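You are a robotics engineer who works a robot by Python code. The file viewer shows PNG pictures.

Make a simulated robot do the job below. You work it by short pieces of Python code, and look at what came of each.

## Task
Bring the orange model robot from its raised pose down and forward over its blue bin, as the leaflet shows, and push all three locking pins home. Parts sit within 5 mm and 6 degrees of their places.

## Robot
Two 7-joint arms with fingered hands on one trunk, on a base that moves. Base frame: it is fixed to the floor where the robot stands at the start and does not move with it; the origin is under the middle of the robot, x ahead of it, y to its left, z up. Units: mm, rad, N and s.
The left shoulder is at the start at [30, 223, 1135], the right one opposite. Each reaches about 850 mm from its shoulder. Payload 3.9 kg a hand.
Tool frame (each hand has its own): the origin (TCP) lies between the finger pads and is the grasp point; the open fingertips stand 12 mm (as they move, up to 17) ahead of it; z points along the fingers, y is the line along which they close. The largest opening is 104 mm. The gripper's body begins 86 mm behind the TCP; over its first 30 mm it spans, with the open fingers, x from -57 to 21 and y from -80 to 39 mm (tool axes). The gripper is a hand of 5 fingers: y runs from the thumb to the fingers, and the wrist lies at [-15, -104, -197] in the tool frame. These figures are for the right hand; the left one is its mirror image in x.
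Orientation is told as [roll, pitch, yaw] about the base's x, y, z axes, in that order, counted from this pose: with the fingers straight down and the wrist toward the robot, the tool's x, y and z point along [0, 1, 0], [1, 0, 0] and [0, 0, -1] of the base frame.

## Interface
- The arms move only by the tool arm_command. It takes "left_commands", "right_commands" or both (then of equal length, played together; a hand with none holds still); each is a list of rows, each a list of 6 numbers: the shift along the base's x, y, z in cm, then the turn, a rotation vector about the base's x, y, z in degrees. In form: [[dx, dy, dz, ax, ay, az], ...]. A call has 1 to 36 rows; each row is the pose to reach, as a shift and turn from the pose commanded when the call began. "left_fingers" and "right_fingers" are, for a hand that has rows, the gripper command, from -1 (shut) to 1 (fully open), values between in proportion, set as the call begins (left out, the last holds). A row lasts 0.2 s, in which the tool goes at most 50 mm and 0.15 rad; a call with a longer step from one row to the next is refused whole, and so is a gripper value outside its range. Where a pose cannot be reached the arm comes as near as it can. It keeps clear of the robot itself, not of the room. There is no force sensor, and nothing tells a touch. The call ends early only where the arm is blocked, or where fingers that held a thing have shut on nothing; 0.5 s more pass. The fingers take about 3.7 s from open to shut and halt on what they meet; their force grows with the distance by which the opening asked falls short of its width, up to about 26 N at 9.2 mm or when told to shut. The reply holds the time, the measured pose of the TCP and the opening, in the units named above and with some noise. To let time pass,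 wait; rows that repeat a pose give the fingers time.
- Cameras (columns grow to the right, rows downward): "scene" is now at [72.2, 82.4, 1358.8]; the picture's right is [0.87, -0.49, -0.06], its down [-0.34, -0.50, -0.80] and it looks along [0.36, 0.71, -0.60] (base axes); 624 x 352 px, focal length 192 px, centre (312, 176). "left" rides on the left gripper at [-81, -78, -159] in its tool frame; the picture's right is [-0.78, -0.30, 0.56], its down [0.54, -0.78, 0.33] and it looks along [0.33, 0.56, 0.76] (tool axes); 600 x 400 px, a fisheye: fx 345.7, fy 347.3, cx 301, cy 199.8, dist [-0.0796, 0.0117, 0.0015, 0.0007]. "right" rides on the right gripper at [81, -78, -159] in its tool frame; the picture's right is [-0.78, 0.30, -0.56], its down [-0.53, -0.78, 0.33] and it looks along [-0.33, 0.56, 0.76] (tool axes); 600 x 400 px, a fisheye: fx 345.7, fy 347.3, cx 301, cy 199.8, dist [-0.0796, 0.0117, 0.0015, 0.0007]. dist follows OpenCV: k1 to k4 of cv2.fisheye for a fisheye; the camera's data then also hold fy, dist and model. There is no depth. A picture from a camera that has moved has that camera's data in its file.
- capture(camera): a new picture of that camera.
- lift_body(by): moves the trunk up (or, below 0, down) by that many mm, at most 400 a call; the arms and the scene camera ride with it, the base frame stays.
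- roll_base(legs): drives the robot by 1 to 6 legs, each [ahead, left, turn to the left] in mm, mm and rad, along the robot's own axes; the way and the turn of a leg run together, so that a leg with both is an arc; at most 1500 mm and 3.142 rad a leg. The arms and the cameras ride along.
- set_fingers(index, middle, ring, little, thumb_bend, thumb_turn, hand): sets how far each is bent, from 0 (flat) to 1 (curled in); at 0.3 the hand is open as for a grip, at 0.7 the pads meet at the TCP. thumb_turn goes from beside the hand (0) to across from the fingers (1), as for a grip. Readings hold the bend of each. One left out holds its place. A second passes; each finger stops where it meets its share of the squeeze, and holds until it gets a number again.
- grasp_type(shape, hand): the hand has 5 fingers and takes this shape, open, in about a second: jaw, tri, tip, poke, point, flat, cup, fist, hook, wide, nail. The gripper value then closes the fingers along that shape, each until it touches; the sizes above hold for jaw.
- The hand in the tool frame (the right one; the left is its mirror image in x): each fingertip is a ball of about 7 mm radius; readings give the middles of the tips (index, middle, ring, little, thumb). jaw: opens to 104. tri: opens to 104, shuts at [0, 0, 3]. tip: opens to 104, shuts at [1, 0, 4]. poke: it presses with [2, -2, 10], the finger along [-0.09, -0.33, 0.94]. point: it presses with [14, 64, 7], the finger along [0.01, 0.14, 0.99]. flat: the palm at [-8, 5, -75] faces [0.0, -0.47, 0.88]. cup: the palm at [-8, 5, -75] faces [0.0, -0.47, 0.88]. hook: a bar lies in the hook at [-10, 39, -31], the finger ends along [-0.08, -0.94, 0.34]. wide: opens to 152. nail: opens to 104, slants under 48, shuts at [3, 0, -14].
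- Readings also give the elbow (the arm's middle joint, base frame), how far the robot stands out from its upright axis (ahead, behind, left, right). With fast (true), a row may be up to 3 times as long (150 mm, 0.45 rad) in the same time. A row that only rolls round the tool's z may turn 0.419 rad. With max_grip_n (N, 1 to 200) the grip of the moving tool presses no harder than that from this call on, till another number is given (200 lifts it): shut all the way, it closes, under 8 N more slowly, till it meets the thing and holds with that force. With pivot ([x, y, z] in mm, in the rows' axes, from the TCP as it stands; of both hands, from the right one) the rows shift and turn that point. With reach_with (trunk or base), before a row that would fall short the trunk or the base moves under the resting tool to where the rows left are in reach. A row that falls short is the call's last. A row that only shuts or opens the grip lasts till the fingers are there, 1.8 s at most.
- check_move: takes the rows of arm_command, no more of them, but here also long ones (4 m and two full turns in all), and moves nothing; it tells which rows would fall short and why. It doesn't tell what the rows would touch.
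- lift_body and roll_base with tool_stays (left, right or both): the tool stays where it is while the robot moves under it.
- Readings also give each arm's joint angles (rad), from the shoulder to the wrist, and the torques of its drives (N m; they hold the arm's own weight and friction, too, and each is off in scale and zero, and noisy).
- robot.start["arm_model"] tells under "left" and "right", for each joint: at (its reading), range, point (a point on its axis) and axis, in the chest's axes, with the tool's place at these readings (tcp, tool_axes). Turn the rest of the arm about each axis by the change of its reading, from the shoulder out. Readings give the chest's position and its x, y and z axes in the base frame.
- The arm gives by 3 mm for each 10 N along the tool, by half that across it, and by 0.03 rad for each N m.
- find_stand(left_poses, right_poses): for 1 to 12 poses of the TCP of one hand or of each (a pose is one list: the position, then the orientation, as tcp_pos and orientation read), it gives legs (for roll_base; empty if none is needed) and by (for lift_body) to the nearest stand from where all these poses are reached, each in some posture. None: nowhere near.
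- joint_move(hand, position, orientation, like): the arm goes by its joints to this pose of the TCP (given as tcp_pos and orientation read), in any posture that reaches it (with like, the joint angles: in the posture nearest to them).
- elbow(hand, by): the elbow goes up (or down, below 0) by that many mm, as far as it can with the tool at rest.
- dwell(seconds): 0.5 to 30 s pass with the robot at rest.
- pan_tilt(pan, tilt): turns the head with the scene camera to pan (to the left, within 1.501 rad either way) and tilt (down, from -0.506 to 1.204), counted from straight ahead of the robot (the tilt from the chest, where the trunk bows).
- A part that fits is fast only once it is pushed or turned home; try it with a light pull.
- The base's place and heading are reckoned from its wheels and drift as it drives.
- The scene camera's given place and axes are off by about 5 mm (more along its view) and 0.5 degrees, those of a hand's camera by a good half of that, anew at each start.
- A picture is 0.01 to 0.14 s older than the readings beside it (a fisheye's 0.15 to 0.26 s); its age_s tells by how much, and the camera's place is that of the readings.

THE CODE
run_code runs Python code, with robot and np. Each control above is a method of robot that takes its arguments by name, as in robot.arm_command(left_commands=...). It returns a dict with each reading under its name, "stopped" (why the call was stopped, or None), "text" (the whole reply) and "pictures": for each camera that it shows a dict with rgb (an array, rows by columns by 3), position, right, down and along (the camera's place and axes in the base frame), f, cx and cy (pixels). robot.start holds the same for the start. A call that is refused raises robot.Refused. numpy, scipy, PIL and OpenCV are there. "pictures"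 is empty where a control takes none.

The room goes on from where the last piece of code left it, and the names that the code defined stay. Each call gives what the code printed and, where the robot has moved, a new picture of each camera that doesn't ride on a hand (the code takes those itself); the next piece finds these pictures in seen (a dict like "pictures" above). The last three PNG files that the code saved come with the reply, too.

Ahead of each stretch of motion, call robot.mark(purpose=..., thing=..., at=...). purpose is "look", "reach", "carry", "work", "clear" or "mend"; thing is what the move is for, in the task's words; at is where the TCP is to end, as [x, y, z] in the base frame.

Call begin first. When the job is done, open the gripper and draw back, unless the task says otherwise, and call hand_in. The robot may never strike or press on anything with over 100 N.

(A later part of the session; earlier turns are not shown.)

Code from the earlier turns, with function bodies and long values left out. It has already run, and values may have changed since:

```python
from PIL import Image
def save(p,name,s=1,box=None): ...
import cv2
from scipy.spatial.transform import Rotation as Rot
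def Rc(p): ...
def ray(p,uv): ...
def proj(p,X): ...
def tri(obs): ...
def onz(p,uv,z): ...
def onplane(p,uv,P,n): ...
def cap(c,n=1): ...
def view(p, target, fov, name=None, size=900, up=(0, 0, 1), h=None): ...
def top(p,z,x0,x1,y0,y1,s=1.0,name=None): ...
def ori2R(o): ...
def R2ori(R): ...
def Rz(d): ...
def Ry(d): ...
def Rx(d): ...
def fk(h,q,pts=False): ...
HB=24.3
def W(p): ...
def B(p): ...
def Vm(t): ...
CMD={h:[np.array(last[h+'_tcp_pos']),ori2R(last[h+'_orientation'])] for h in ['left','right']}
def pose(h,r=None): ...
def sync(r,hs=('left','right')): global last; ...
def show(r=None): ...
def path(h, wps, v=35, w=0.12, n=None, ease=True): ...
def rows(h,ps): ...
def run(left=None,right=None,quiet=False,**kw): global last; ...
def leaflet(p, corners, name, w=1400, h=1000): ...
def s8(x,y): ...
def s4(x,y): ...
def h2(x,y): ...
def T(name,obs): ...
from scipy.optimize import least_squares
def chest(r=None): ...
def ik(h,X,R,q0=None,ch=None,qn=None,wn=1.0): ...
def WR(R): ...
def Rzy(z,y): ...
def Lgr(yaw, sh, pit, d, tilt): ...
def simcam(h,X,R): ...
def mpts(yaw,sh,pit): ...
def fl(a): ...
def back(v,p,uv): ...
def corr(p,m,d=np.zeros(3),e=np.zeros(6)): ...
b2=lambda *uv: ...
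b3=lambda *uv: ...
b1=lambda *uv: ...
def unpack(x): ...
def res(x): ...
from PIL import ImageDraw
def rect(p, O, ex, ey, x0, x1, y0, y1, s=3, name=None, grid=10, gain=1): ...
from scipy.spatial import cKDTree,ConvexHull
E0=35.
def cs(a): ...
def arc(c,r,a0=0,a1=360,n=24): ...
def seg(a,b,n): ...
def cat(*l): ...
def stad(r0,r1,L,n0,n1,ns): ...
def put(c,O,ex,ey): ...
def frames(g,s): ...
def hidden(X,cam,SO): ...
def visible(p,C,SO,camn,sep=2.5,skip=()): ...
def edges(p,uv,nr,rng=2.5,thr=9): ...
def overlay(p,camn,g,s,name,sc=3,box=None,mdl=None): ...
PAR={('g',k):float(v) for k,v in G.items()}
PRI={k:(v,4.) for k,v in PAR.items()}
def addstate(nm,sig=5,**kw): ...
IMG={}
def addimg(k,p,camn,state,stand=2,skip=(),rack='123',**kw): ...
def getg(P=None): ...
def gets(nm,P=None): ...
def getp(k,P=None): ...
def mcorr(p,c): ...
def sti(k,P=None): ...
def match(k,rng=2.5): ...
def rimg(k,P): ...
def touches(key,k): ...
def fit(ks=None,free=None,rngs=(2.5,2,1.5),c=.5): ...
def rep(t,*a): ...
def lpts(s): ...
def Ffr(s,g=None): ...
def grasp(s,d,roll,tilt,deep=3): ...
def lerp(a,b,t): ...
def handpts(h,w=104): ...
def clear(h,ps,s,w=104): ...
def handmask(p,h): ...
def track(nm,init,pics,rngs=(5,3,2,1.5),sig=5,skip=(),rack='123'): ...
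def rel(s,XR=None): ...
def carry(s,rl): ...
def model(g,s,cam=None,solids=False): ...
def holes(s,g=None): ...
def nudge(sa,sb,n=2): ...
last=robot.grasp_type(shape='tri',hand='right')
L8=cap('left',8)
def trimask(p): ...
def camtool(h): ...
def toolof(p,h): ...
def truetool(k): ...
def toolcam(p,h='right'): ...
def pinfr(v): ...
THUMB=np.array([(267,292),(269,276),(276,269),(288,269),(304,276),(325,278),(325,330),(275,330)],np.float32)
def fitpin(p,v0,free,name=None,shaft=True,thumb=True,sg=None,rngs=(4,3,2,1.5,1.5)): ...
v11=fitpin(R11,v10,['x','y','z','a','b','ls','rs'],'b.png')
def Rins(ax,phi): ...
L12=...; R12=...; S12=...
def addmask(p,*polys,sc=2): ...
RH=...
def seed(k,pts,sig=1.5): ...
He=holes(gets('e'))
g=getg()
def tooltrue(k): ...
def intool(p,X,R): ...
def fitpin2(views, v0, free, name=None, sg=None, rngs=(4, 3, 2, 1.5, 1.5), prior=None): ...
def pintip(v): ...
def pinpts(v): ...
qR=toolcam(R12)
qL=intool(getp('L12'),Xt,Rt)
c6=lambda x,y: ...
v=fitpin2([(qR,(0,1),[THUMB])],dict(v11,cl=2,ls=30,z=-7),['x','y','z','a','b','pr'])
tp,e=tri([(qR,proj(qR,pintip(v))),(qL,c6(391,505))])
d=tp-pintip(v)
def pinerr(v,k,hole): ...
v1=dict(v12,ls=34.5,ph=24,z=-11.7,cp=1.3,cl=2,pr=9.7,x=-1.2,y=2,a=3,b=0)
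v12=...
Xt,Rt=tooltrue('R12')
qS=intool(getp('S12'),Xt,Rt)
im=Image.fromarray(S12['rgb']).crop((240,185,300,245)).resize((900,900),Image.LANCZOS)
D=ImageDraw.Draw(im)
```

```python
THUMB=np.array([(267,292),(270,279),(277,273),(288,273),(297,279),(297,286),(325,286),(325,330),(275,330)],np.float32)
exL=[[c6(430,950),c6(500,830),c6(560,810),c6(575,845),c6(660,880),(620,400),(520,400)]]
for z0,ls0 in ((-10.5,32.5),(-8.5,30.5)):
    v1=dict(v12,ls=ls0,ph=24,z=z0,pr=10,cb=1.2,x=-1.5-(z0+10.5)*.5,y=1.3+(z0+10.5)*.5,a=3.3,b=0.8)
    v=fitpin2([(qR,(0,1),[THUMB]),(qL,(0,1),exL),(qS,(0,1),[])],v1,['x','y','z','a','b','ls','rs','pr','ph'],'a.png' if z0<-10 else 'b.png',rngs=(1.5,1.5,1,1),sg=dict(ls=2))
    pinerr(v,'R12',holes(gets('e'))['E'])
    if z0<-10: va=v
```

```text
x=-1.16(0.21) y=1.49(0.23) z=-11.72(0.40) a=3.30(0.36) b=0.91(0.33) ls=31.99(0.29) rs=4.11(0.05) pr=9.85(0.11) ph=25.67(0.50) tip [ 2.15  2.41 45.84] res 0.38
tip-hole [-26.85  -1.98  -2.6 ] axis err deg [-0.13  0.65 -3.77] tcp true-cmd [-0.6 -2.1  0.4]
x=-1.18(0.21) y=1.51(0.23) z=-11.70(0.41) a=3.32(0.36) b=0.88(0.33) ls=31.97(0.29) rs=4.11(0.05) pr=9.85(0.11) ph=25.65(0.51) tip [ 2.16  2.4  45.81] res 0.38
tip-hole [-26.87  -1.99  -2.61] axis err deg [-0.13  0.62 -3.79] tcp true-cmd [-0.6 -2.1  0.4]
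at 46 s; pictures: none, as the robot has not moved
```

```python
vp=va;sT=dict(yaw=.15,sh=60.05,el=45.3)
def aim(v,k,hole,gap,rotgain=1.):
    Xt,Rt=tooltrue(k);tip=Xt+Rt@pintip(v);a=Rt@pinfr(v)[1];hp,ax=W(hole[0]),Rz(HB)@hole[1]
    D=Rot.from_rotvec(np.cross(a,ax)*rotgain).as_matrix()
    Xn=hp-gap*ax-D@(tip-Xt)
    return CMD['right'][0]+Xn-Xt,D@CMD['right'][1]
tgt=aim(vp,'R12',holes(sT)['E'],5)
r=run(left=nudge(gets('e'),sT,4),right=path('right',[tgt],n=4))
NI=[12]
def pinmask(p,v,Xt,Rt,k):
    q=intool(getp(k),Xt,Rt);m=p['mask']
    for P in pinpts(v):
        uv=proj(q,P);h=uv[ConvexHull(uv).vertices].astype(np.int32);cv2.fillPoly(m,[h],1);cv2.polylines(m,[h],True,1,8)
    for X in handpts('right',14)[:-2]:
        if (X-q['position'])@q['along']>10:
            cv2.circle(m,tuple(int(a) for a in proj(q,X)),int(15*q['f']/np.linalg.norm(X-q['position'])),1,-1)
def look(prev,v,init=None,rack='',skip=(),rmask=None,keep=True):
    NI[0]+=1;i=NI[0];ks=['R%d'%i,'L%d'%i,'S%d'%i];nm='t%d'%i
    addstate(nm,**(init or gets(IMG['R%d'%prev]['st'])))
    for k,c,n in zip(ks,['right','left','scene'],[8,8,6]):
        addimg(k,cap(c,n),c,nm,skip=('wr*','rod*','sh0','eh0','bin*')+tuple(skip) if c!='scene' else ('wr*','rod*')+tuple(skip),rack=rack)
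        for j in range(6):
            PAR[('e',k,j)]=PAR[('e',k[0]+str(prev),j)] if keep else 0
            if c=='right': PRI[('e',k,j)]=(PAR[('e',k,j)],1.5)
    addmask(IMG[ks[0]]['p'],RH,*(rmask or []));handmask(IMG[ks[1]]['p'],'left');addmask(IMG[ks[2]]['p'],[(170,185),(236,185),(245,222),(170,240)],sc=1)
    Xt,Rt=tooltrue(ks[0])
    for k in ks[1:]: pinmask(IMG[k]['p'],v,Xt,Rt,k)
    fit(ks,lambda k:k[0] in 'se',(5,3,2,1.5,1.5));rep('s',nm);print('e',np.round([PAR[('e',ks[0],j)] for j in range(6)],1));return i
def fingerex(q):
    o=[]
    for X in [(9,13,4),(-9,13,4),(0,-13.4,2.6),(9,18,-2),(-9,18,-2),(0,-19,-4),(9,24,-9),(-9,24,-9),(0,-25,-12)]:
        X=np.array(X,float);o.append(proj(q,X)+cs(np.arange(12)*30)*8.5*q['f']/np.linalg.norm(X-q['position']))
    return o
def stereo(i,v,hole,name='a.png',free='xyzab',useL=True,useS=True,sg=None,rngs=(3,2,1.5,1)):
    Xt,Rt=tooltrue('R%d'%i);vs=[(toolcam(IMG['R%d'%i]['p']),(0,1),[THUMB])]
    if useL: qL=intool(getp('L%d'%i),Xt,Rt);vs.append((qL,(0,1),fingerex(qL)))
    if useS: vs.append((intool(getp('S%d'%i),Xt,Rt),(0,1),[]))
    v=fitpin2(vs,v,list(free),name,rngs=rngs,sg=sg);pinerr(v,'R%d'%i,holes(gets('t%d'%i))[hole]);return v
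i=look(12,vp,sT);v13=stereo(i,vp,'E')
```

```text
t 48.3 stopped None base [-30.1, 472.5, 0.429] chest [-37.2, 467.5, 1138.3]
left B [ -7.4 230.3 992.8] rpyB [-40.3 -15.   19.5] w 17.1 q [ 0.57  0.81 -0.32  2.17  0.63 -1.15  1.22] elbB [-382.  481.  944.]
right B [ -88.2  127.6 1059.8] rpyB [-93.7  10.   89. ] w 11.6 q [ 1.33  0.25 -1.52  2.22 -0.17 -1.34 -0.36] elbB [-196. -256. 1037.]
{'R13': (245, 0.35), 'L13': (196, 0.2), 'S13': (303, 0.16)}
t13.yaw=-0.09(0.09), t13.sh=60.44(0.07), t13.el=46.48(0.13)
e [ 0.2 -1.8 -3.1  0.3  0.9 -1.8]
x=-1.11(0.17) y=1.29(0.17) z=-11.09(0.08) a=1.94(0.32) b=2.02(0.28) tip [ 0.84  3.32 46.51] res 0.22
tip-hole [-5.9   2.16  2.15] axis err deg [-0.03  1.42  1.17] tcp true-cmd [-1.5 -0.3  0.4]
at 48 s; pictures: scene
```

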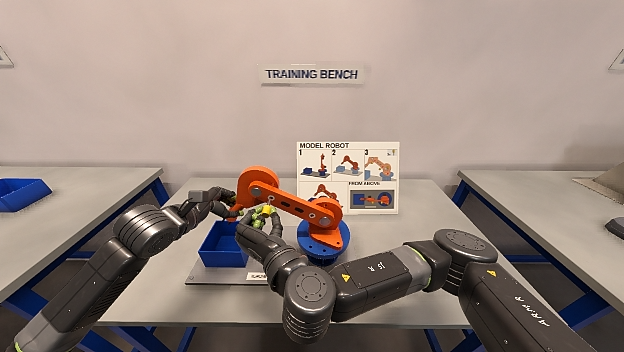

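```python
def shrink(n,w=1560):
    im=Image.open(n);im.load()
    if im.width>w: im=im.resize((w,int(im.height*w/im.width)),Image.LANCZOS)
    im.save(n)
shrink('a.png')
overlay(getp('R13'),'right',getg(),sti('R13'),'b.png',3.5,(0,130,340,400));overlay(getp('L13'),'left',getg(),sti('L13'),'c.png',3,(280,0,600,400))
```

```text
at 48 s; pictures: a.png, b.png, c.png
```

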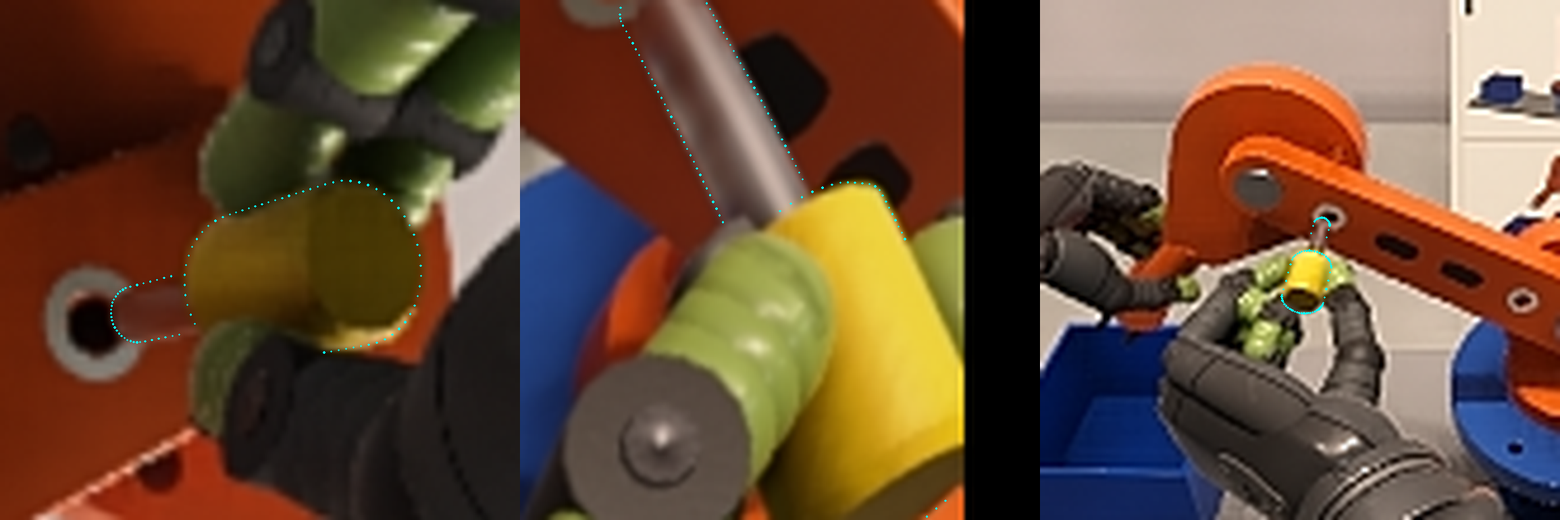

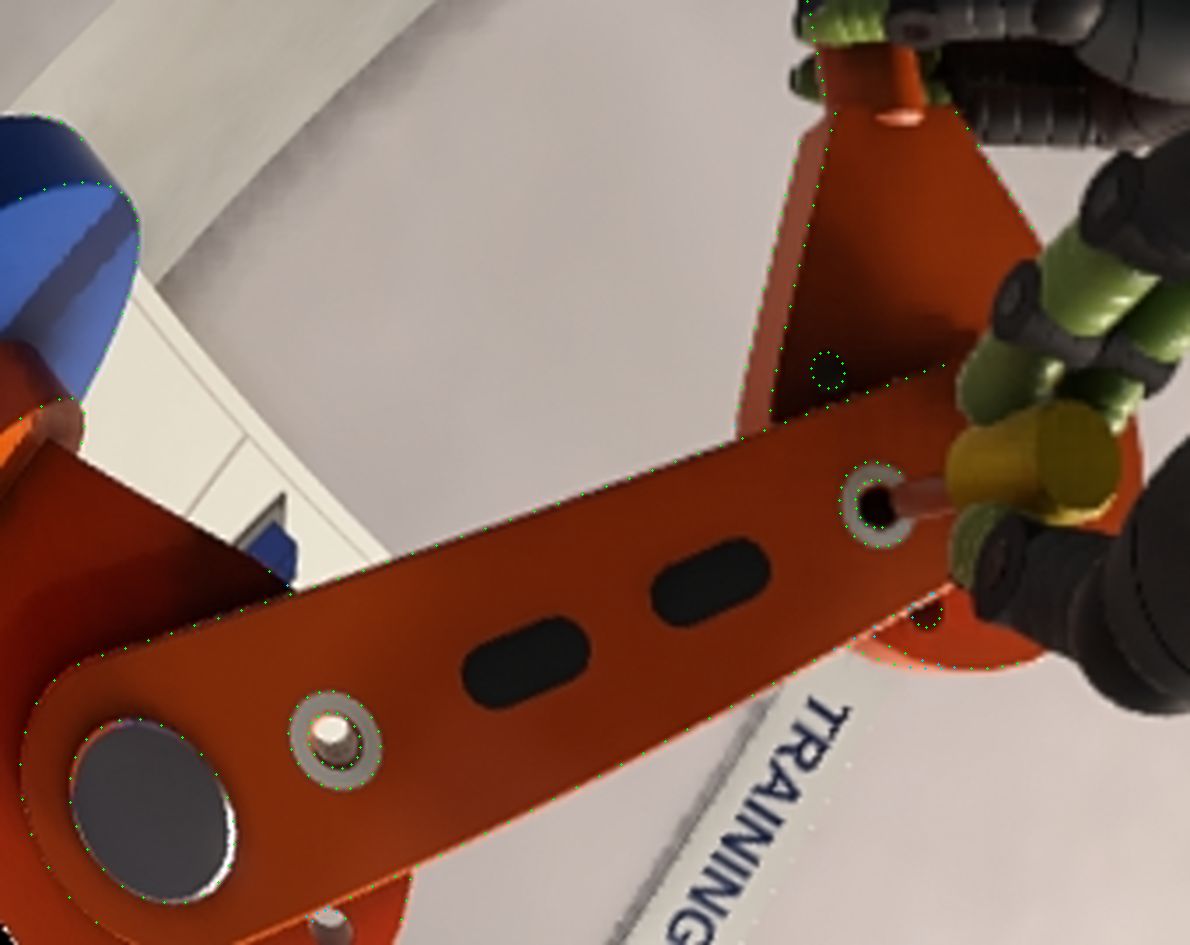

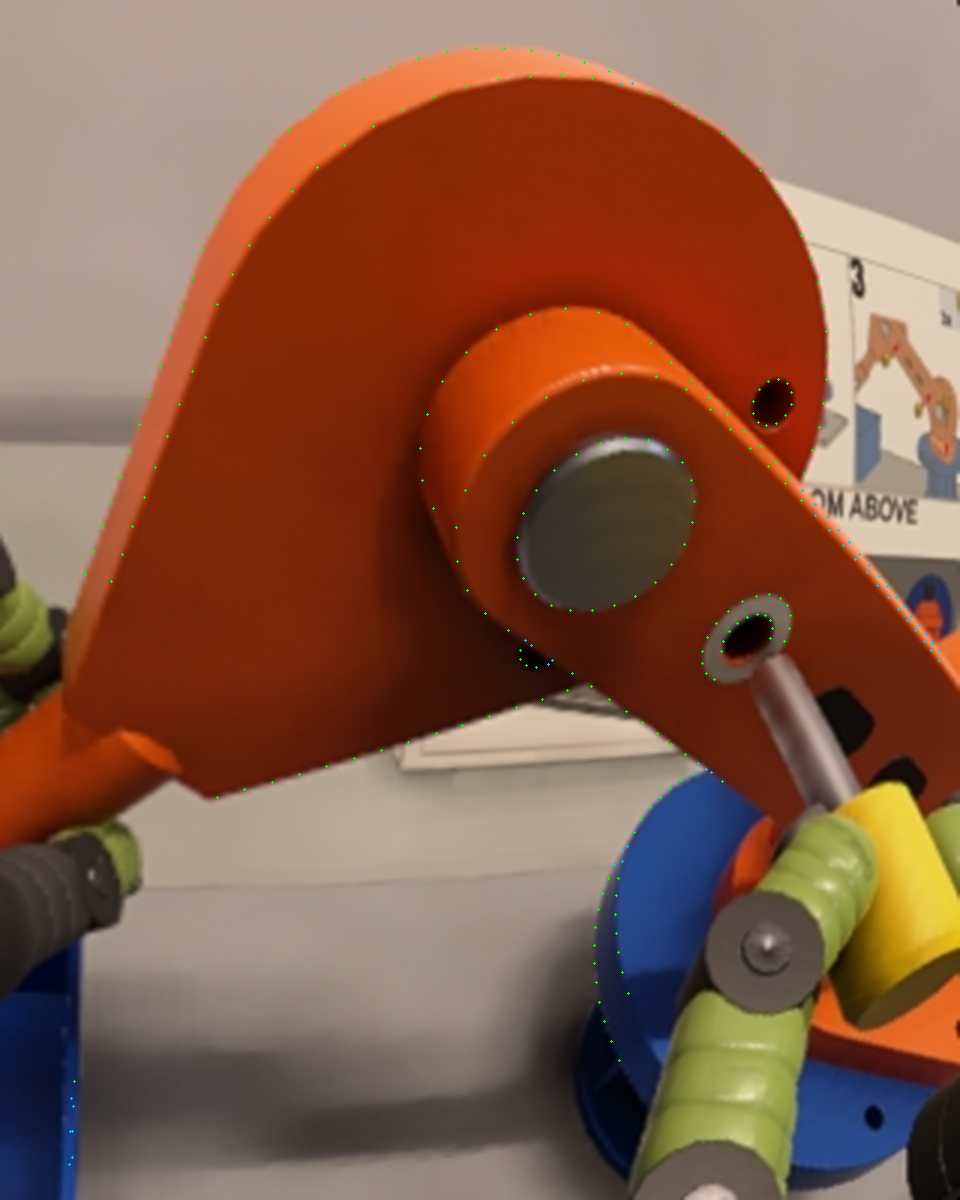

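```python
g=getg();O,S,E,n,f,up,dr,fa=frames(g,gets('s'))
out=Image.new('RGB',(1120,1120))
for a,k in enumerate(['L2','L3']):
    for b,an in enumerate([45.3,90.3]):
        rad=dr(fa+90-E0+an);tan=dr(fa+180-E0+an)
        im=rect(getp(k),E+g['nd1']*n+g['rp']*rad,tan,-rad,-14,14,-14,14,20,grid=0,gain=1.5);D=ImageDraw.Draw(im)
        for t in range(0,360,15):
            x,y=280+20*5*cs(t);D.ellipse([x-2,y-2,x+2,y+2],fill=(0,255,255))
        out.paste(im,(560*b,560*a))
out.save('a.png')
```

```text
at 48 s; pictures: a.png
```

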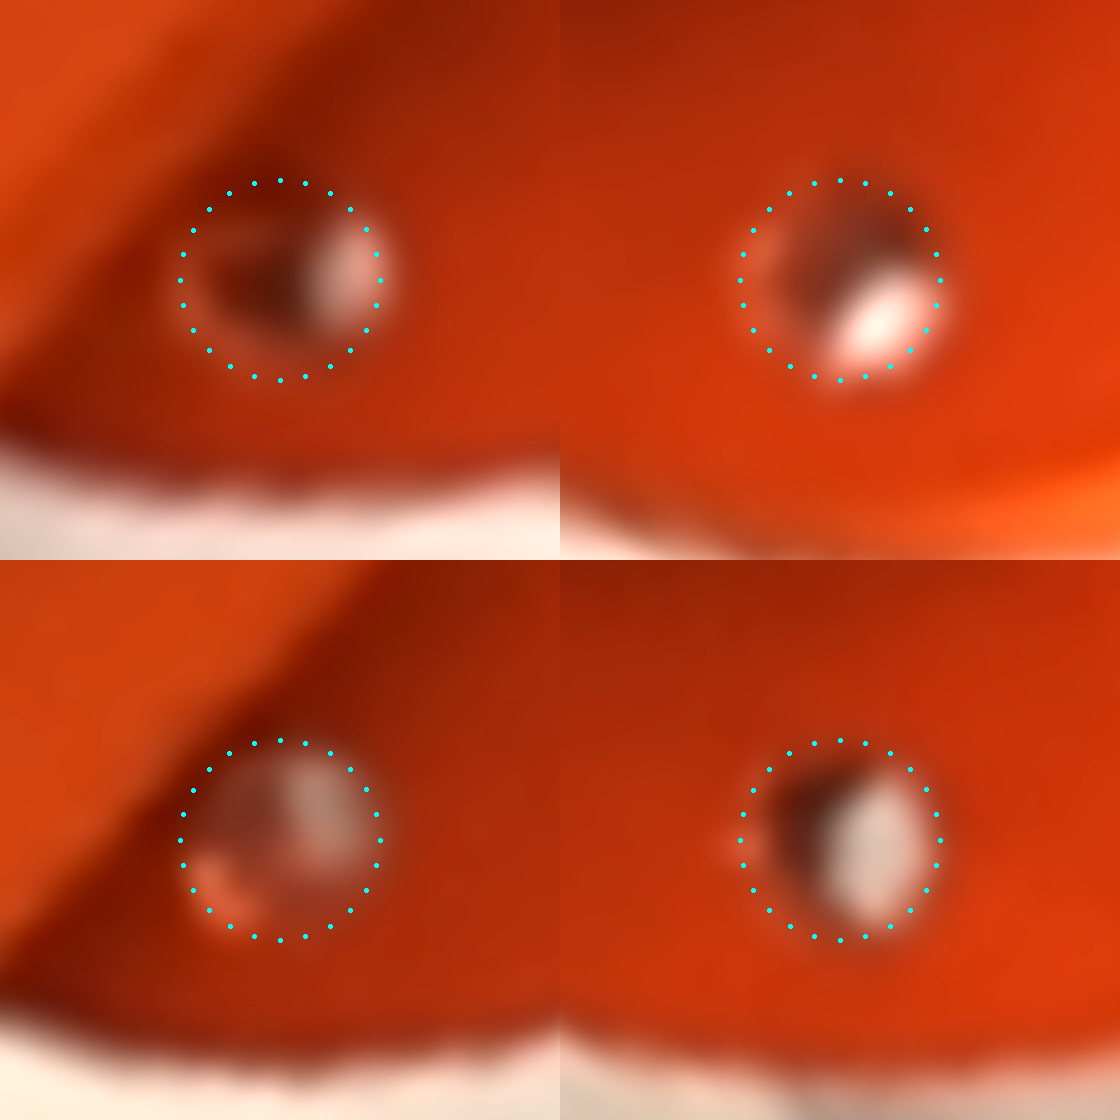

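```python
sT=dict(yaw=.15,sh=60.05,el=45.4)
def fitpin_show(vs,v,name):
    out=Image.new('RGB',(1500,750))
    for i,(q,_,_) in enumerate(vs[:2]):
        c=proj(q,pintip(v)-12*pinfr(v)[1]).astype(int)-50;im=Image.fromarray(np.clip(q['rgb']*1.3,0,255).astype(np.uint8)).crop((*c,*(c+100))).resize((750,750),Image.LANCZOS);D=ImageDraw.Draw(im)
        for P in pinpts(v):
            u=proj(q,P);u=u[ConvexHull(u).vertices];u=np.r_[u,u[:1]];L=np.r_[0,np.cumsum(np.linalg.norm(np.diff(u,axis=0),axis=1))];t=np.arange(0,L[-1],2.5)
            for a_,b_ in (np.c_[np.interp(t,L,u[:,0]),np.interp(t,L,u[:,1])]+.5-c)*7.5: D.ellipse([a_-1.2,b_-1.2,a_+1.2,b_+1.2],fill=(0,255,255))
        out.paste(im,(750*i,0))
    out.save(name)
def stereo(i,v,hole,name='a.png',free='xyzab',useL=True,useS=True,sg=None,rngs=(3,2,1.5,1),parts=(0,1)):
    Xt,Rt=tooltrue('R%d'%i);vs=[(toolcam(IMG['R%d'%i]['p']),parts,[THUMB])]
    if useL: qL=intool(getp('L%d'%i),Xt,Rt);vs.append((qL,parts,fingerex(qL)))
    if useS: vs.append((intool(getp('S%d'%i),Xt,Rt),parts,[]))
    v=fitpin2(vs,v,list(free),None,rngs=rngs,sg=sg);pinerr(v,'R%d'%i,holes(gets('t%d'%i))[hole])
    if name: fitpin_show(vs,v,name)
    return v
v13=stereo(13,dict(v13,ph=24.3,z=v13['z']+1.3),'E',None,['x','y','z','a','b','ph','ls','pr'])
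tgt=aim(v13,'R13',holes(sT)['E'],4,.6)
r=run(left=nudge(gets('t13'),sT,2),right=path('right',[tgt],n=2))
i=look(13,v13,sT);v14=stereo(i,v13,'E')
```

```text
x=-1.42(0.18) y=1.51(0.16) z=-10.89(0.08) a=2.75(0.30) b=1.42(0.26) ph=25.01(0.18) ls=31.55(0.26) pr=9.93(0.07) tip [ 1.29  2.92 45.59] res 0.23
tip-hole [-6.79  1.7   1.72] axis err deg [-0.01  0.7   0.48] tcp true-cmd [-1.5 -0.3  0.4]
t 49.0 stopped None base [-30.1, 472.5, 0.429] chest [-37.1, 467.5, 1138.3]
left B [ -8.3 227.5 993.6] rpyB [-41.2 -14.8  20. ] w 17.8 q [ 0.56  0.8  -0.31  2.18  0.62 -1.14  1.24] elbB [-383.  478.  941.]
right B [ -86.2  126.8 1058.3] rpyB [-93.8  10.1  88.7] w 11.6 q [ 1.32  0.25 -1.52  2.22 -0.17 -1.34 -0.36] elbB [-197. -259. 1038.]
{'R14': (237, 0.32), 'L14': (198, 0.26), 'S14': (301, 0.18)}
t14.yaw=-0.10(0.09), t14.sh=60.18(0.07), t14.el=45.65(0.14)
e [ 0.6 -1.7 -2.4 -0.4  0.3 -1.3]
x=-0.98(0.15) y=1.44(0.15) z=-11.31(0.06) a=2.92(0.28) b=1.50(0.25) tip [ 1.9   2.92 45.16] res 0.29
tip-hole [-4.88  0.29 -1.03] axis err deg [-0.    0.44  0.21] tcp true-cmd [-1.4  0.4 -0.4]
at 49 s; pictures: scene, a.png
```

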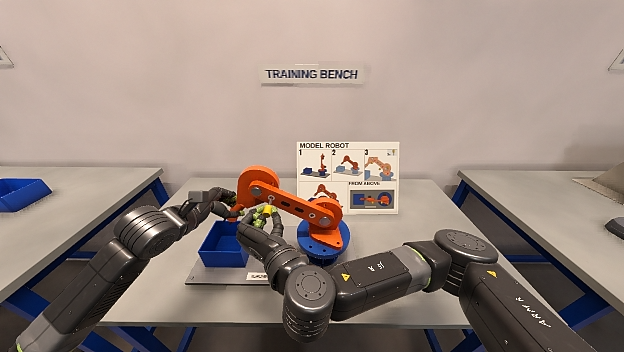

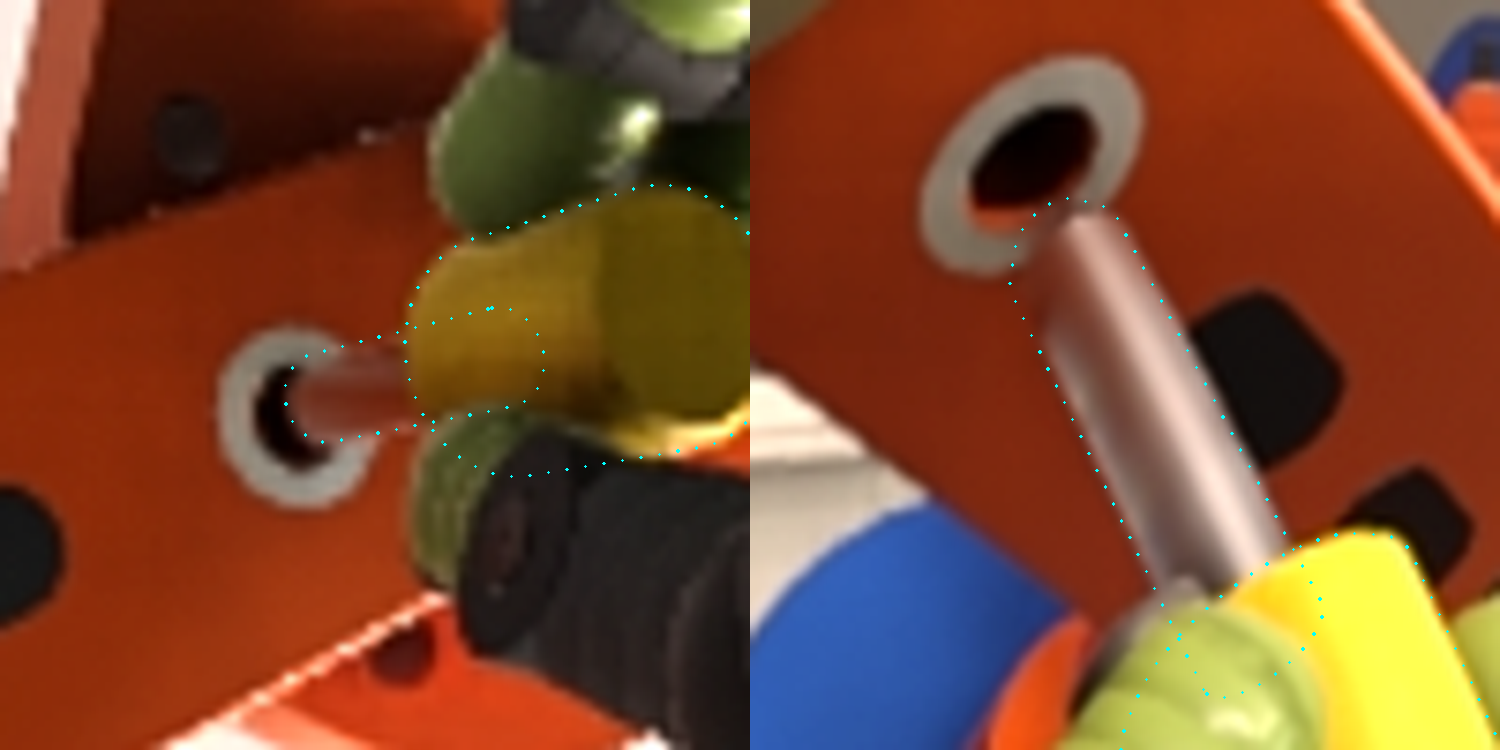

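```python
def rmove(ds,**kw):
    X,R=CMD['right'];return run(right=[(X+Rz(HB)@np.array(d,float),R) for d in ds],**kw)
robot.mark(purpose='work',thing='first locking pin',at=fl(CMD['right'][0]+Rz(HB)@[37,0,.8]))
print(last['right_joint torques'])
r=rmove([[2,-.2,.8],[5,-.3,.8],[8,-.3,.8],[12,-.3,.8],[17,-.3,.8]]);print(r['right_joint torques'])
i=look(14,v14,skip=('holeE',));v15=stereo(i,v14,'E',parts=(0,))
```

```text
[17.45, -0.44, 10.3, 2.9, -1.12, 0.1, 0.06]
t 50.4 stopped None base [-30.1, 472.4, 0.429] chest [-37.4, 467.3, 1138.4]
left B [ -8.6 227.2 993.8] rpyB [-41.1 -14.8  20. ] w 17.8 q [ 0.56  0.8  -0.31  2.18  0.62 -1.14  1.24] elbB [-383.  478.  941.]
right B [ -70.3  125.9 1060. ] rpyB [-93.9  10.   88.7] w 10.8 q [ 1.33  0.26 -1.5   2.18 -0.16 -1.28 -0.36] elbB [-193. -265. 1040.]
[18.14, 0.6, 9.87, 2.06, -0.72, -0.14, 0.11]
{'R15': (211, 0.33), 'L15': (159, 0.2), 'S15': (295, 0.17)}
t15.yaw=-0.03(0.10), t15.sh=60.02(0.07), t15.el=45.17(0.15)
e [ 3.  -2.8 -3.1 -0.6 -0.1 -2.4]
x=-0.49(0.26) y=1.57(0.25) z=-10.90(0.11) a=2.47(1.04) b=1.99(1.05) tip [ 1.95  3.53 45.58] res 0.32
tip-hole [ 9.69  0.45 -0.68] axis err deg [-0.01  0.96  0.67] tcp true-cmd [-4.4  0.  -0.5]
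at 50 s; pictures: scene, a.png
```

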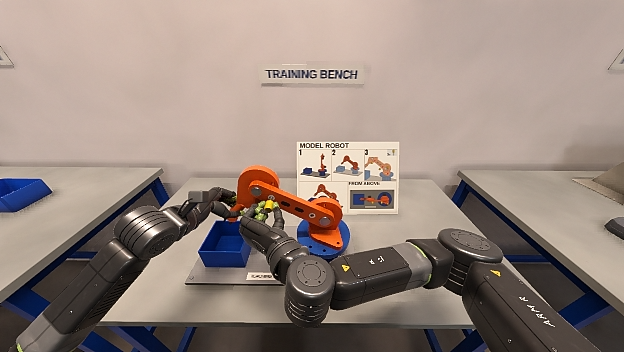

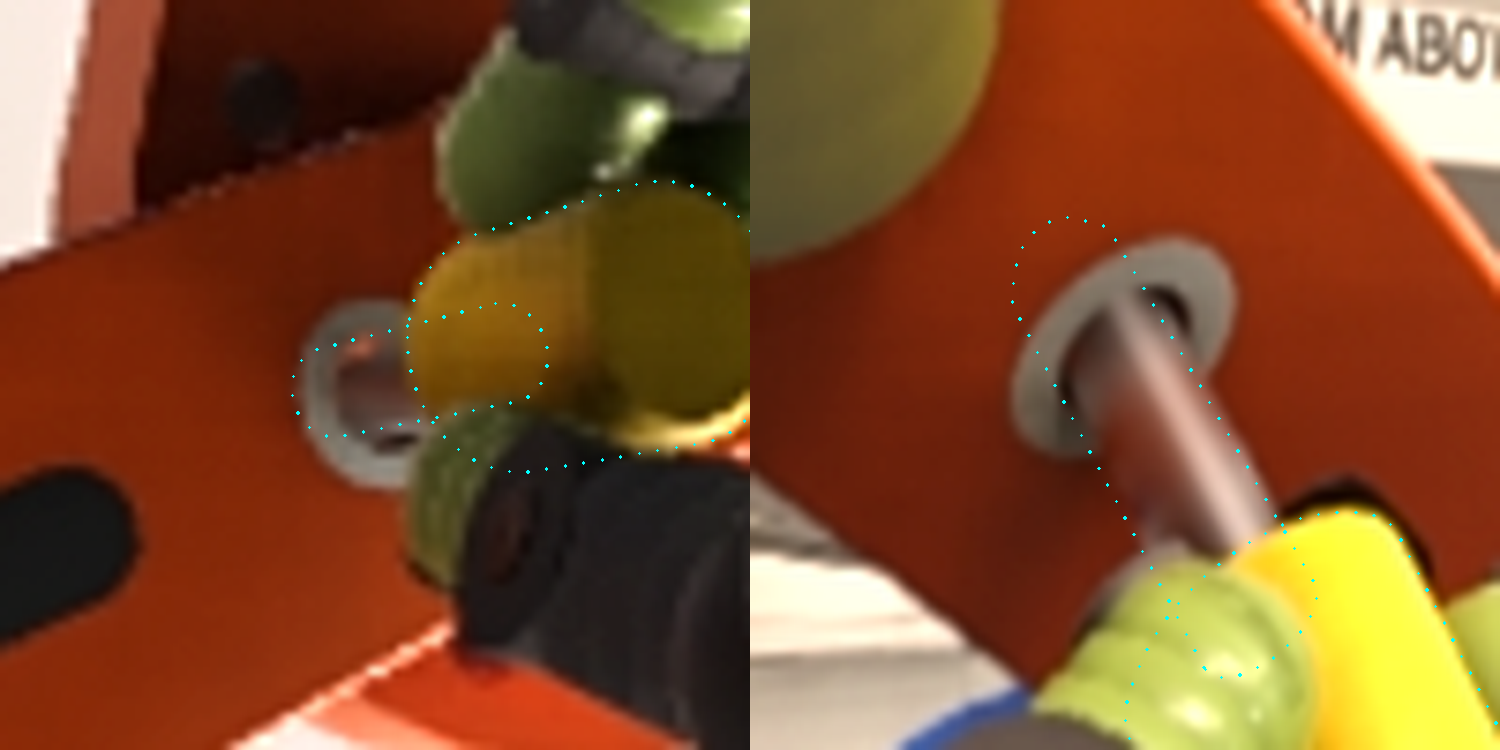

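```python
r=rmove([[3,0,0],[6,0,0],[9,0,0],[12,0,0],[15,0,0]]);print(r['right_joint torques'])
i=look(15,v15,skip=('holeE','ringE'));v16=stereo(i,v15,'E',parts=(0,))
```

```text
t 51.8 stopped None base [-30.1, 472.4, 0.429] chest [-37.2, 467.2, 1138.3]
left B [ -9.  226.6 993.9] rpyB [-41.2 -14.8  20. ] w 17.4 q [ 0.56  0.8  -0.31  2.18  0.62 -1.14  1.24] elbB [-383.  478.  941.]
right B [ -54.2  125.5 1059.3] rpyB [-93.8  10.1  88.7] w 10.8 q [ 1.34  0.28 -1.49  2.13 -0.14 -1.22 -0.35] elbB [-196. -271. 1041.]
[18.31, -0.41, 10.35, 2.62, -1.01, 0.04, 0.07]
{'R16': (183, 0.32), 'L16': (132, 0.22), 'S16': (278, 0.19)}
t16.yaw=-0.05(0.11), t16.sh=59.99(0.08), t16.el=45.01(0.18)
e [ 0.7 -1.1 -1.8  0.2  0.4 -2. ]
x=-0.65(0.37) y=2.56(0.35) z=-11.01(0.23) a=3.52(1.55) b=1.35(1.51) tip [ 2.83  3.89 45.44] res 0.22
tip-hole [28.67 -0.09 -0.64] axis err deg [-0.   -0.01 -0.36] tcp true-cmd [-0.4 -0.6  0.7]
at 52 s; pictures: scene, a.png
```

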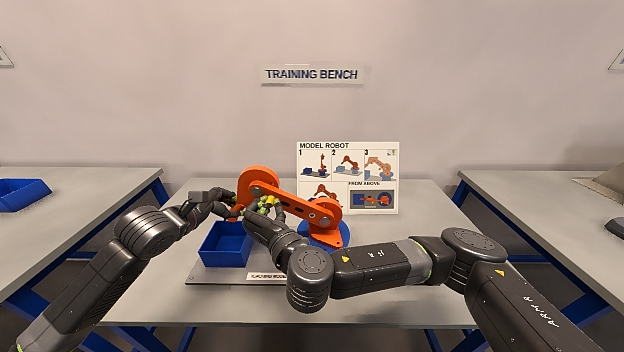

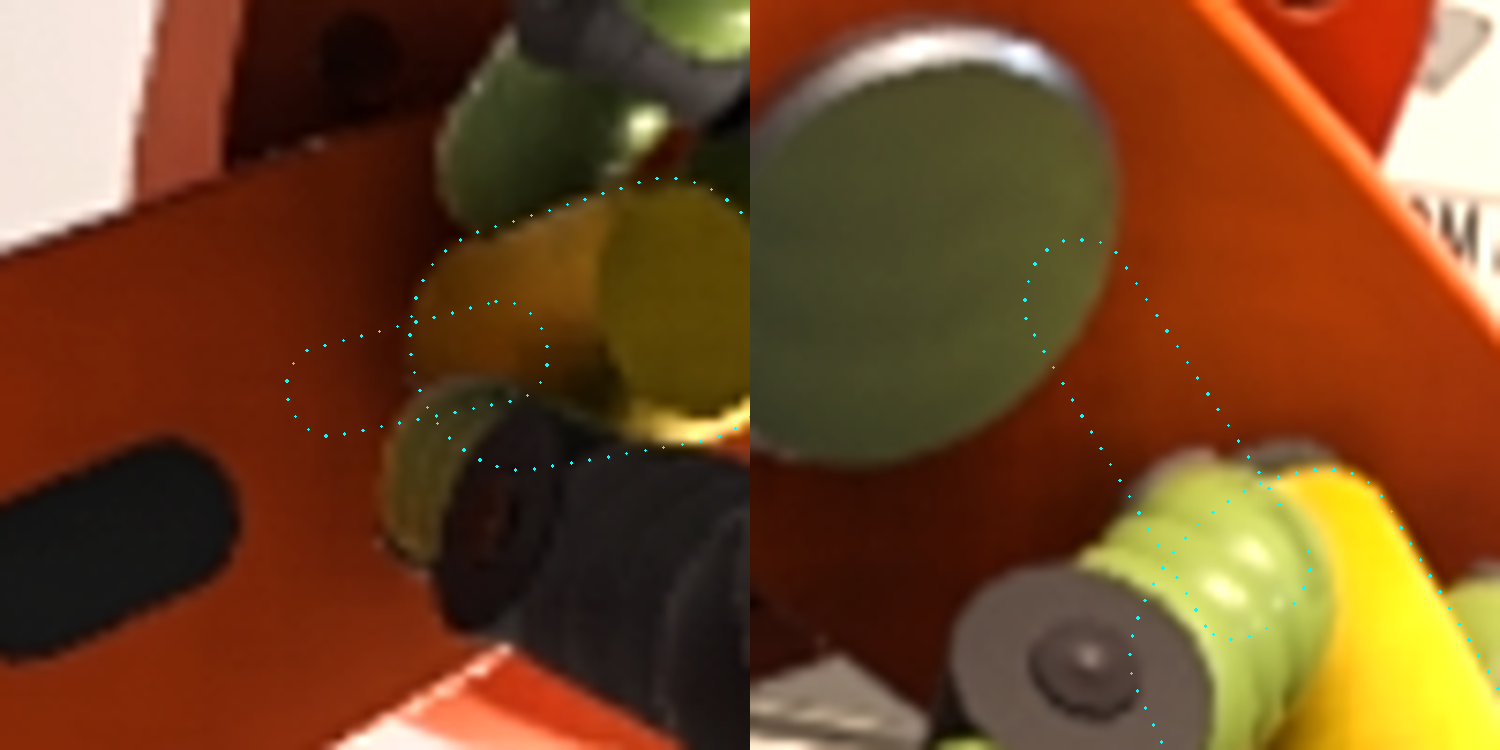

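```python
print(last['right_fingertips'])
r=rmove([[2,0,0],[4,0,0],[6,0,0]]);print(r['right_joint torques'],r['right_fingertips'])
i=look(16,v16,skip=('holeE','ringE'));v17=stereo(i,v16,'E',parts=(0,))
```

```text
[[9.2, 12.7, 4.2], [-9.9, 11.7, 3.8], [-25.3, -3.6, -66.3], [-37.9, -6.8, -70.7], [2.9, -11.5, 3.2]]
t 53.0 stopped None base [-30.1, 472.4, 0.429] chest [-38.4, 466.9, 1138.0]
left B [ -9.1 226.4 994. ] rpyB [-41.3 -14.7  19.8] w 17.4 q [ 0.56  0.8  -0.31  2.17  0.62 -1.14  1.24] elbB [-383.  478.  941.]
right B [ -50.3  126.6 1059.8] rpyB [-93.5  10.1  88.9] w 10.9 q [ 1.34  0.28 -1.49  2.12 -0.13 -1.21 -0.35] elbB [-196. -266. 1043.]
[18.92, 0.53, 10.36, 0.86, -0.85, -0.09, 0.07] [[10.1, 10.3, 2.5], [-6.3, 14.1, 4.2], [-25.3, -3.6, -66.3], [-37.9, -6.8, -70.7], [-0.9, -12.7, 3.1]]
{'R17': (178, 0.26), 'L17': (123, 0.24), 'S17': (267, 0.19)}
t17.yaw=-0.04(0.11), t17.sh=59.97(0.08), t17.el=44.94(0.18)
e [-1.9 -2.2 -2.3  0.2  1.2 -2.3]
x=-1.33(0.37) y=2.86(0.41) z=-11.23(0.18) a=0.61(1.60) b=0.17(1.69) tip [-0.73  3.03 45.33] res 0.22
tip-hole [32.11  0.4   1.81] axis err deg [-0.06 -0.59  2.48] tcp true-cmd [-2.6  0.  -0.3]
at 53 s; pictures: scene, a.png
```

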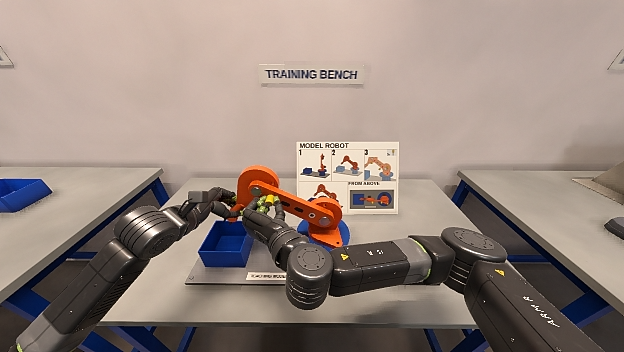

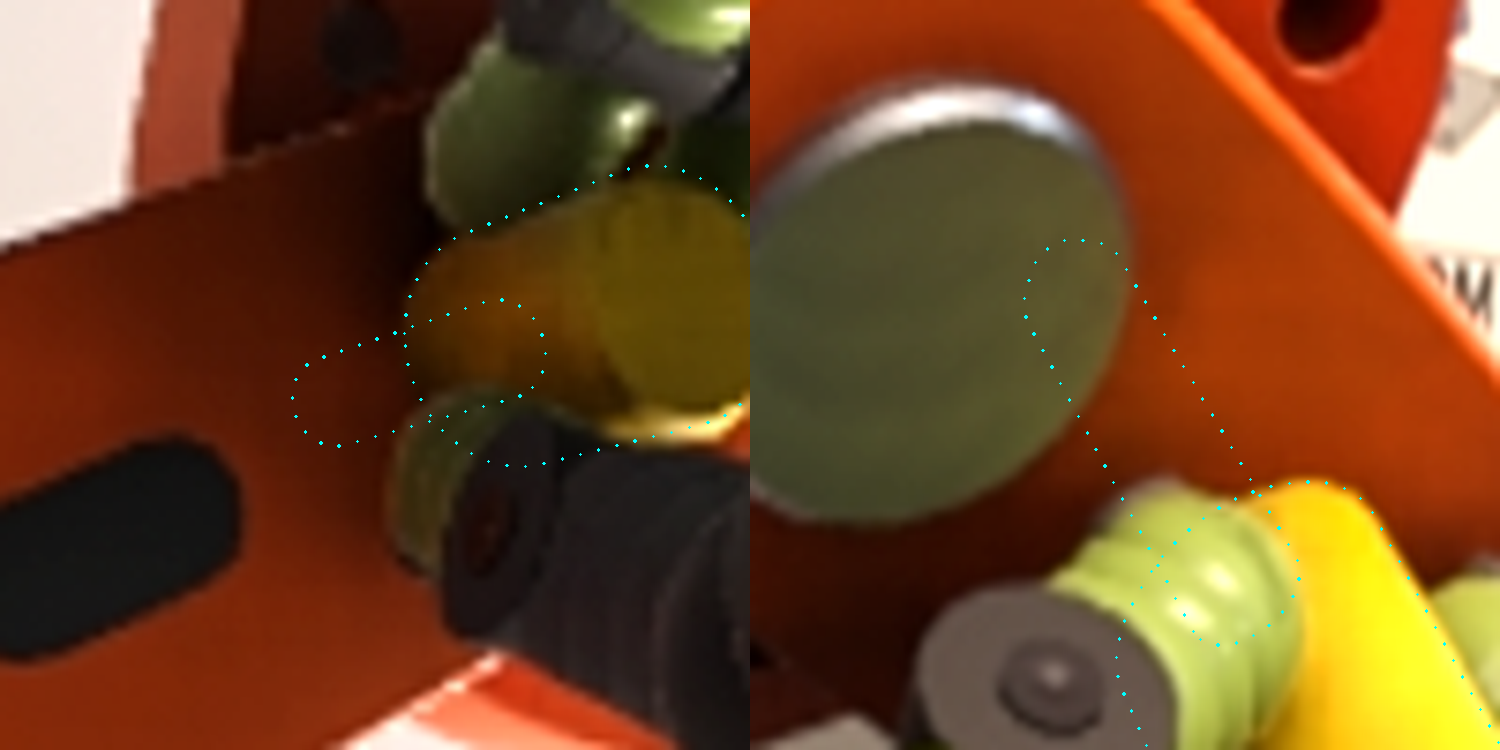

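```python
r=rmove([[1.5,0,0],[1.5,0,0],[-1,0,0],[-3,0,0],[-4.5,0,0]]);print(r['right_joint torques'],r['right_fingertips'])
i=look(17,v17,skip=('holeE','ringE'));v18=stereo(i,v17,'E',parts=(0,))
def side(ks,box,s,name):
    ims_=[Image.fromarray(IMG[k]['p']['rgb']).crop(box) for k in ks];w,h=ims_[0].size;out=Image.new('RGB',(int(w*s)*len(ks),int(h*s)))
    for j,im in enumerate(ims_): out.paste(im.resize((int(w*s),int(h*s)),Image.LANCZOS),(int(w*s)*j,0))
    out.save(name)
side(['L16','L17','L18'],(490,170,590,290),5,'b.png')
```

```text
t 54.5 stopped None base [-30.1, 472.5, 0.429] chest [-37.2, 468.5, 1138.0]
left B [ -9.2 226.8 993.7] rpyB [-41.3 -14.8  19.9] w 17.3 q [ 0.56  0.8  -0.31  2.18  0.62 -1.14  1.24] elbB [-383.  478.  941.]
right B [ -51.8  125.9 1059.6] rpyB [-93.5  10.1  88.9] w 11.0 q [ 1.34  0.28 -1.49  2.13 -0.13 -1.22 -0.36] elbB [-195. -269. 1043.]
[18.67, -0.18, 11.01, 3.25, -1.13, -0.02, 0.01] [[8.8, 12.0, 2.5], [-8.2, 13.5, 4.0], [-25.3, -3.6, -66.3], [-37.9, -6.8, -70.7], [-0.7, -13.6, 3.2]]
{'R18': (180, 0.21), 'L18': (128, 0.23), 'S18': (273, 0.22)}
t18.yaw=0.00(0.11), t18.sh=59.92(0.08), t18.el=44.89(0.18)
e [-1.5 -2.9 -1.2 -0.7  1.2 -1.9]
x=-0.49(0.35) y=2.49(0.40) z=-10.86(0.18) a=-0.37(1.60) b=0.60(1.72) tip [-0.86  3.07 45.7 ] res 0.19
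tip-hole [31.01  0.45  2.29] axis err deg [-0.1   0.01  3.43] tcp true-cmd [ 0.3 -0.1  0.1]
at 55 s; pictures: scene, a.png, b.png
```

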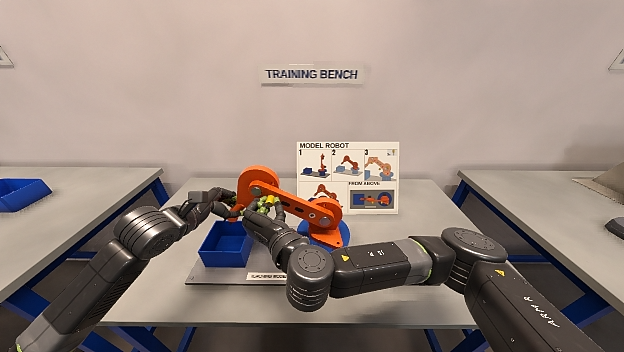

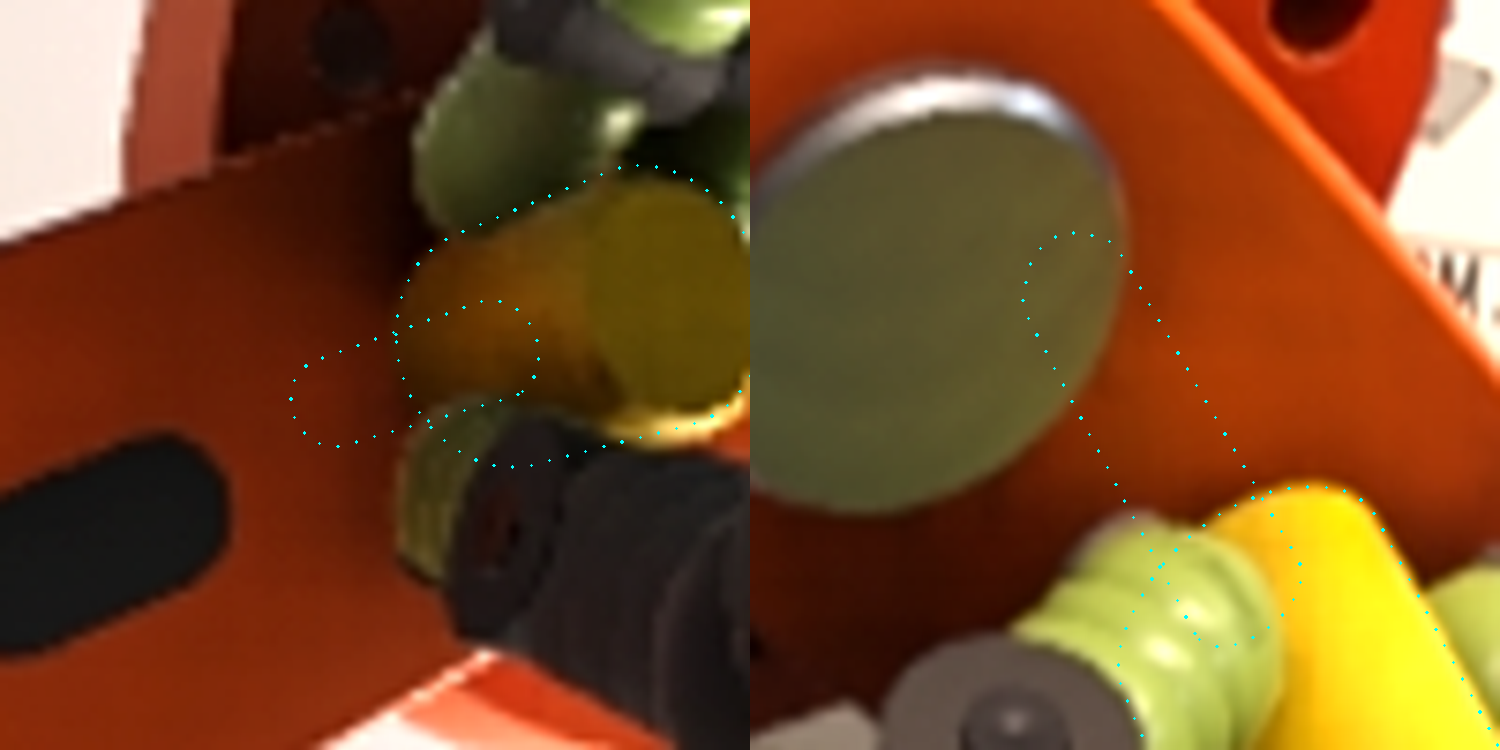

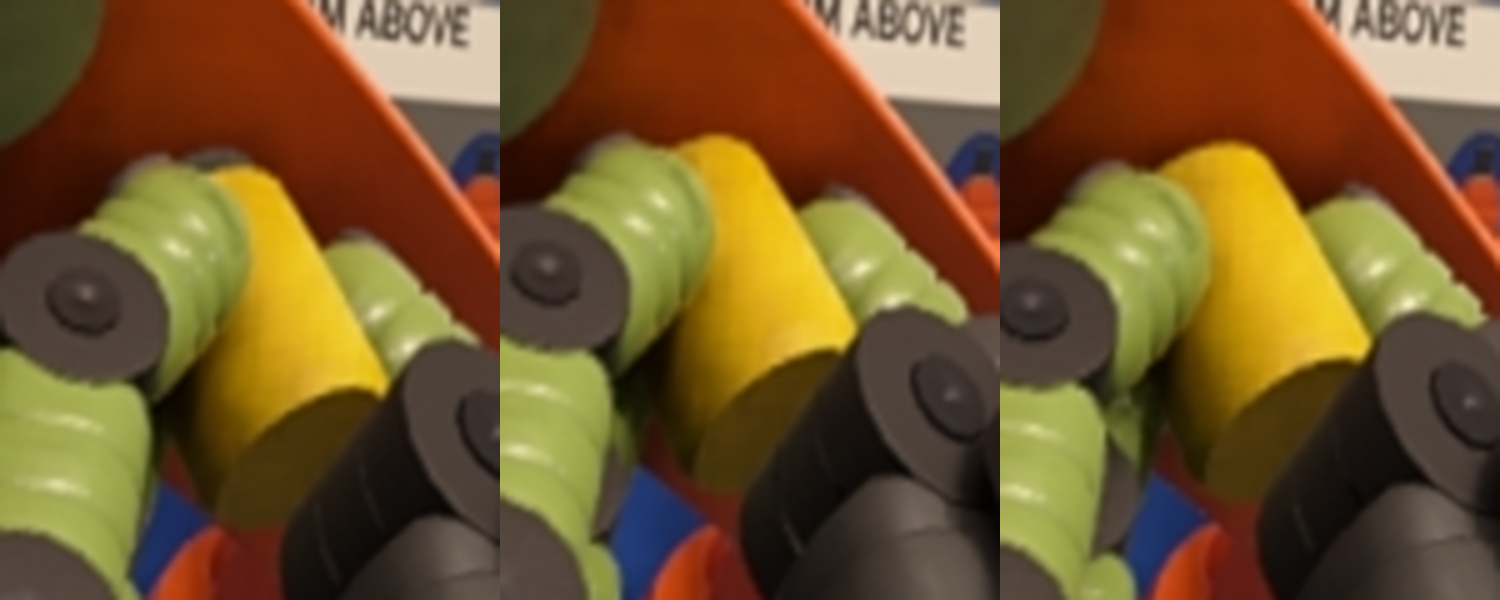

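```python
r=rmove([[3,0,0],[6,0,0],[8.5,0,0],[10,0,0]]);print(r['right_joint torques'],r['right_fingertips'],r['left_joint torques'])
i=look(18,v18,skip=('holeE','ringE'));v19=stereo(i,v18,'E',parts=(0,))
side(['L17','L18','L19'],(490,170,590,290),5,'b.png')
```

```text
t 55.8 stopped None base [-30.2, 472.3, 0.429] chest [-37.4, 465.7, 1137.6]
left B [ -8.4 226.5 994.1] rpyB [-41.3 -15.1  19.7] w 17.3 q [ 0.56  0.8  -0.31  2.17  0.63 -1.13  1.23] elbB [-383.  478.  941.]
right B [ -49.7  127.2 1061.4] rpyB [-93.4  10.1  88.9] w 10.6 q [ 1.36  0.28 -1.5   2.12 -0.12 -1.2  -0.34] elbB [-194. -270. 1046.]
[20.31, 0.99, 12.33, -3.6, -1.14, -0.14, -0.03] [[8.8, 12.0, 2.5], [-14.0, 7.2, 0.8], [-25.3, -3.6, -66.3], [-37.9, -6.8, -70.7], [1.6, -13.4, 3.2]] [16.71, 4.65, 5.84, 5.78, 0.72, 1.66, 0.33]
{'R19': (177, 0.3), 'L19': (120, 0.25), 'S19': (264, 0.17)}
t19.yaw=-0.24(0.11), t19.sh=59.74(0.08), t19.el=44.81(0.19)
e [ 1.3 -1.8 -2.1  0.2  0.6 -1.8]
x=-0.95(0.40) y=1.61(0.35) z=-11.32(0.23) a=1.39(1.74) b=2.17(1.65) tip [ 0.42  3.75 45.19] res 0.19
tip-hole [32.39  1.69  1.31] axis err deg [-0.03  1.57  1.38] tcp true-cmd [-7.3  0.5  1. ]
at 56 s; pictures: scene, a.png, b.png
```

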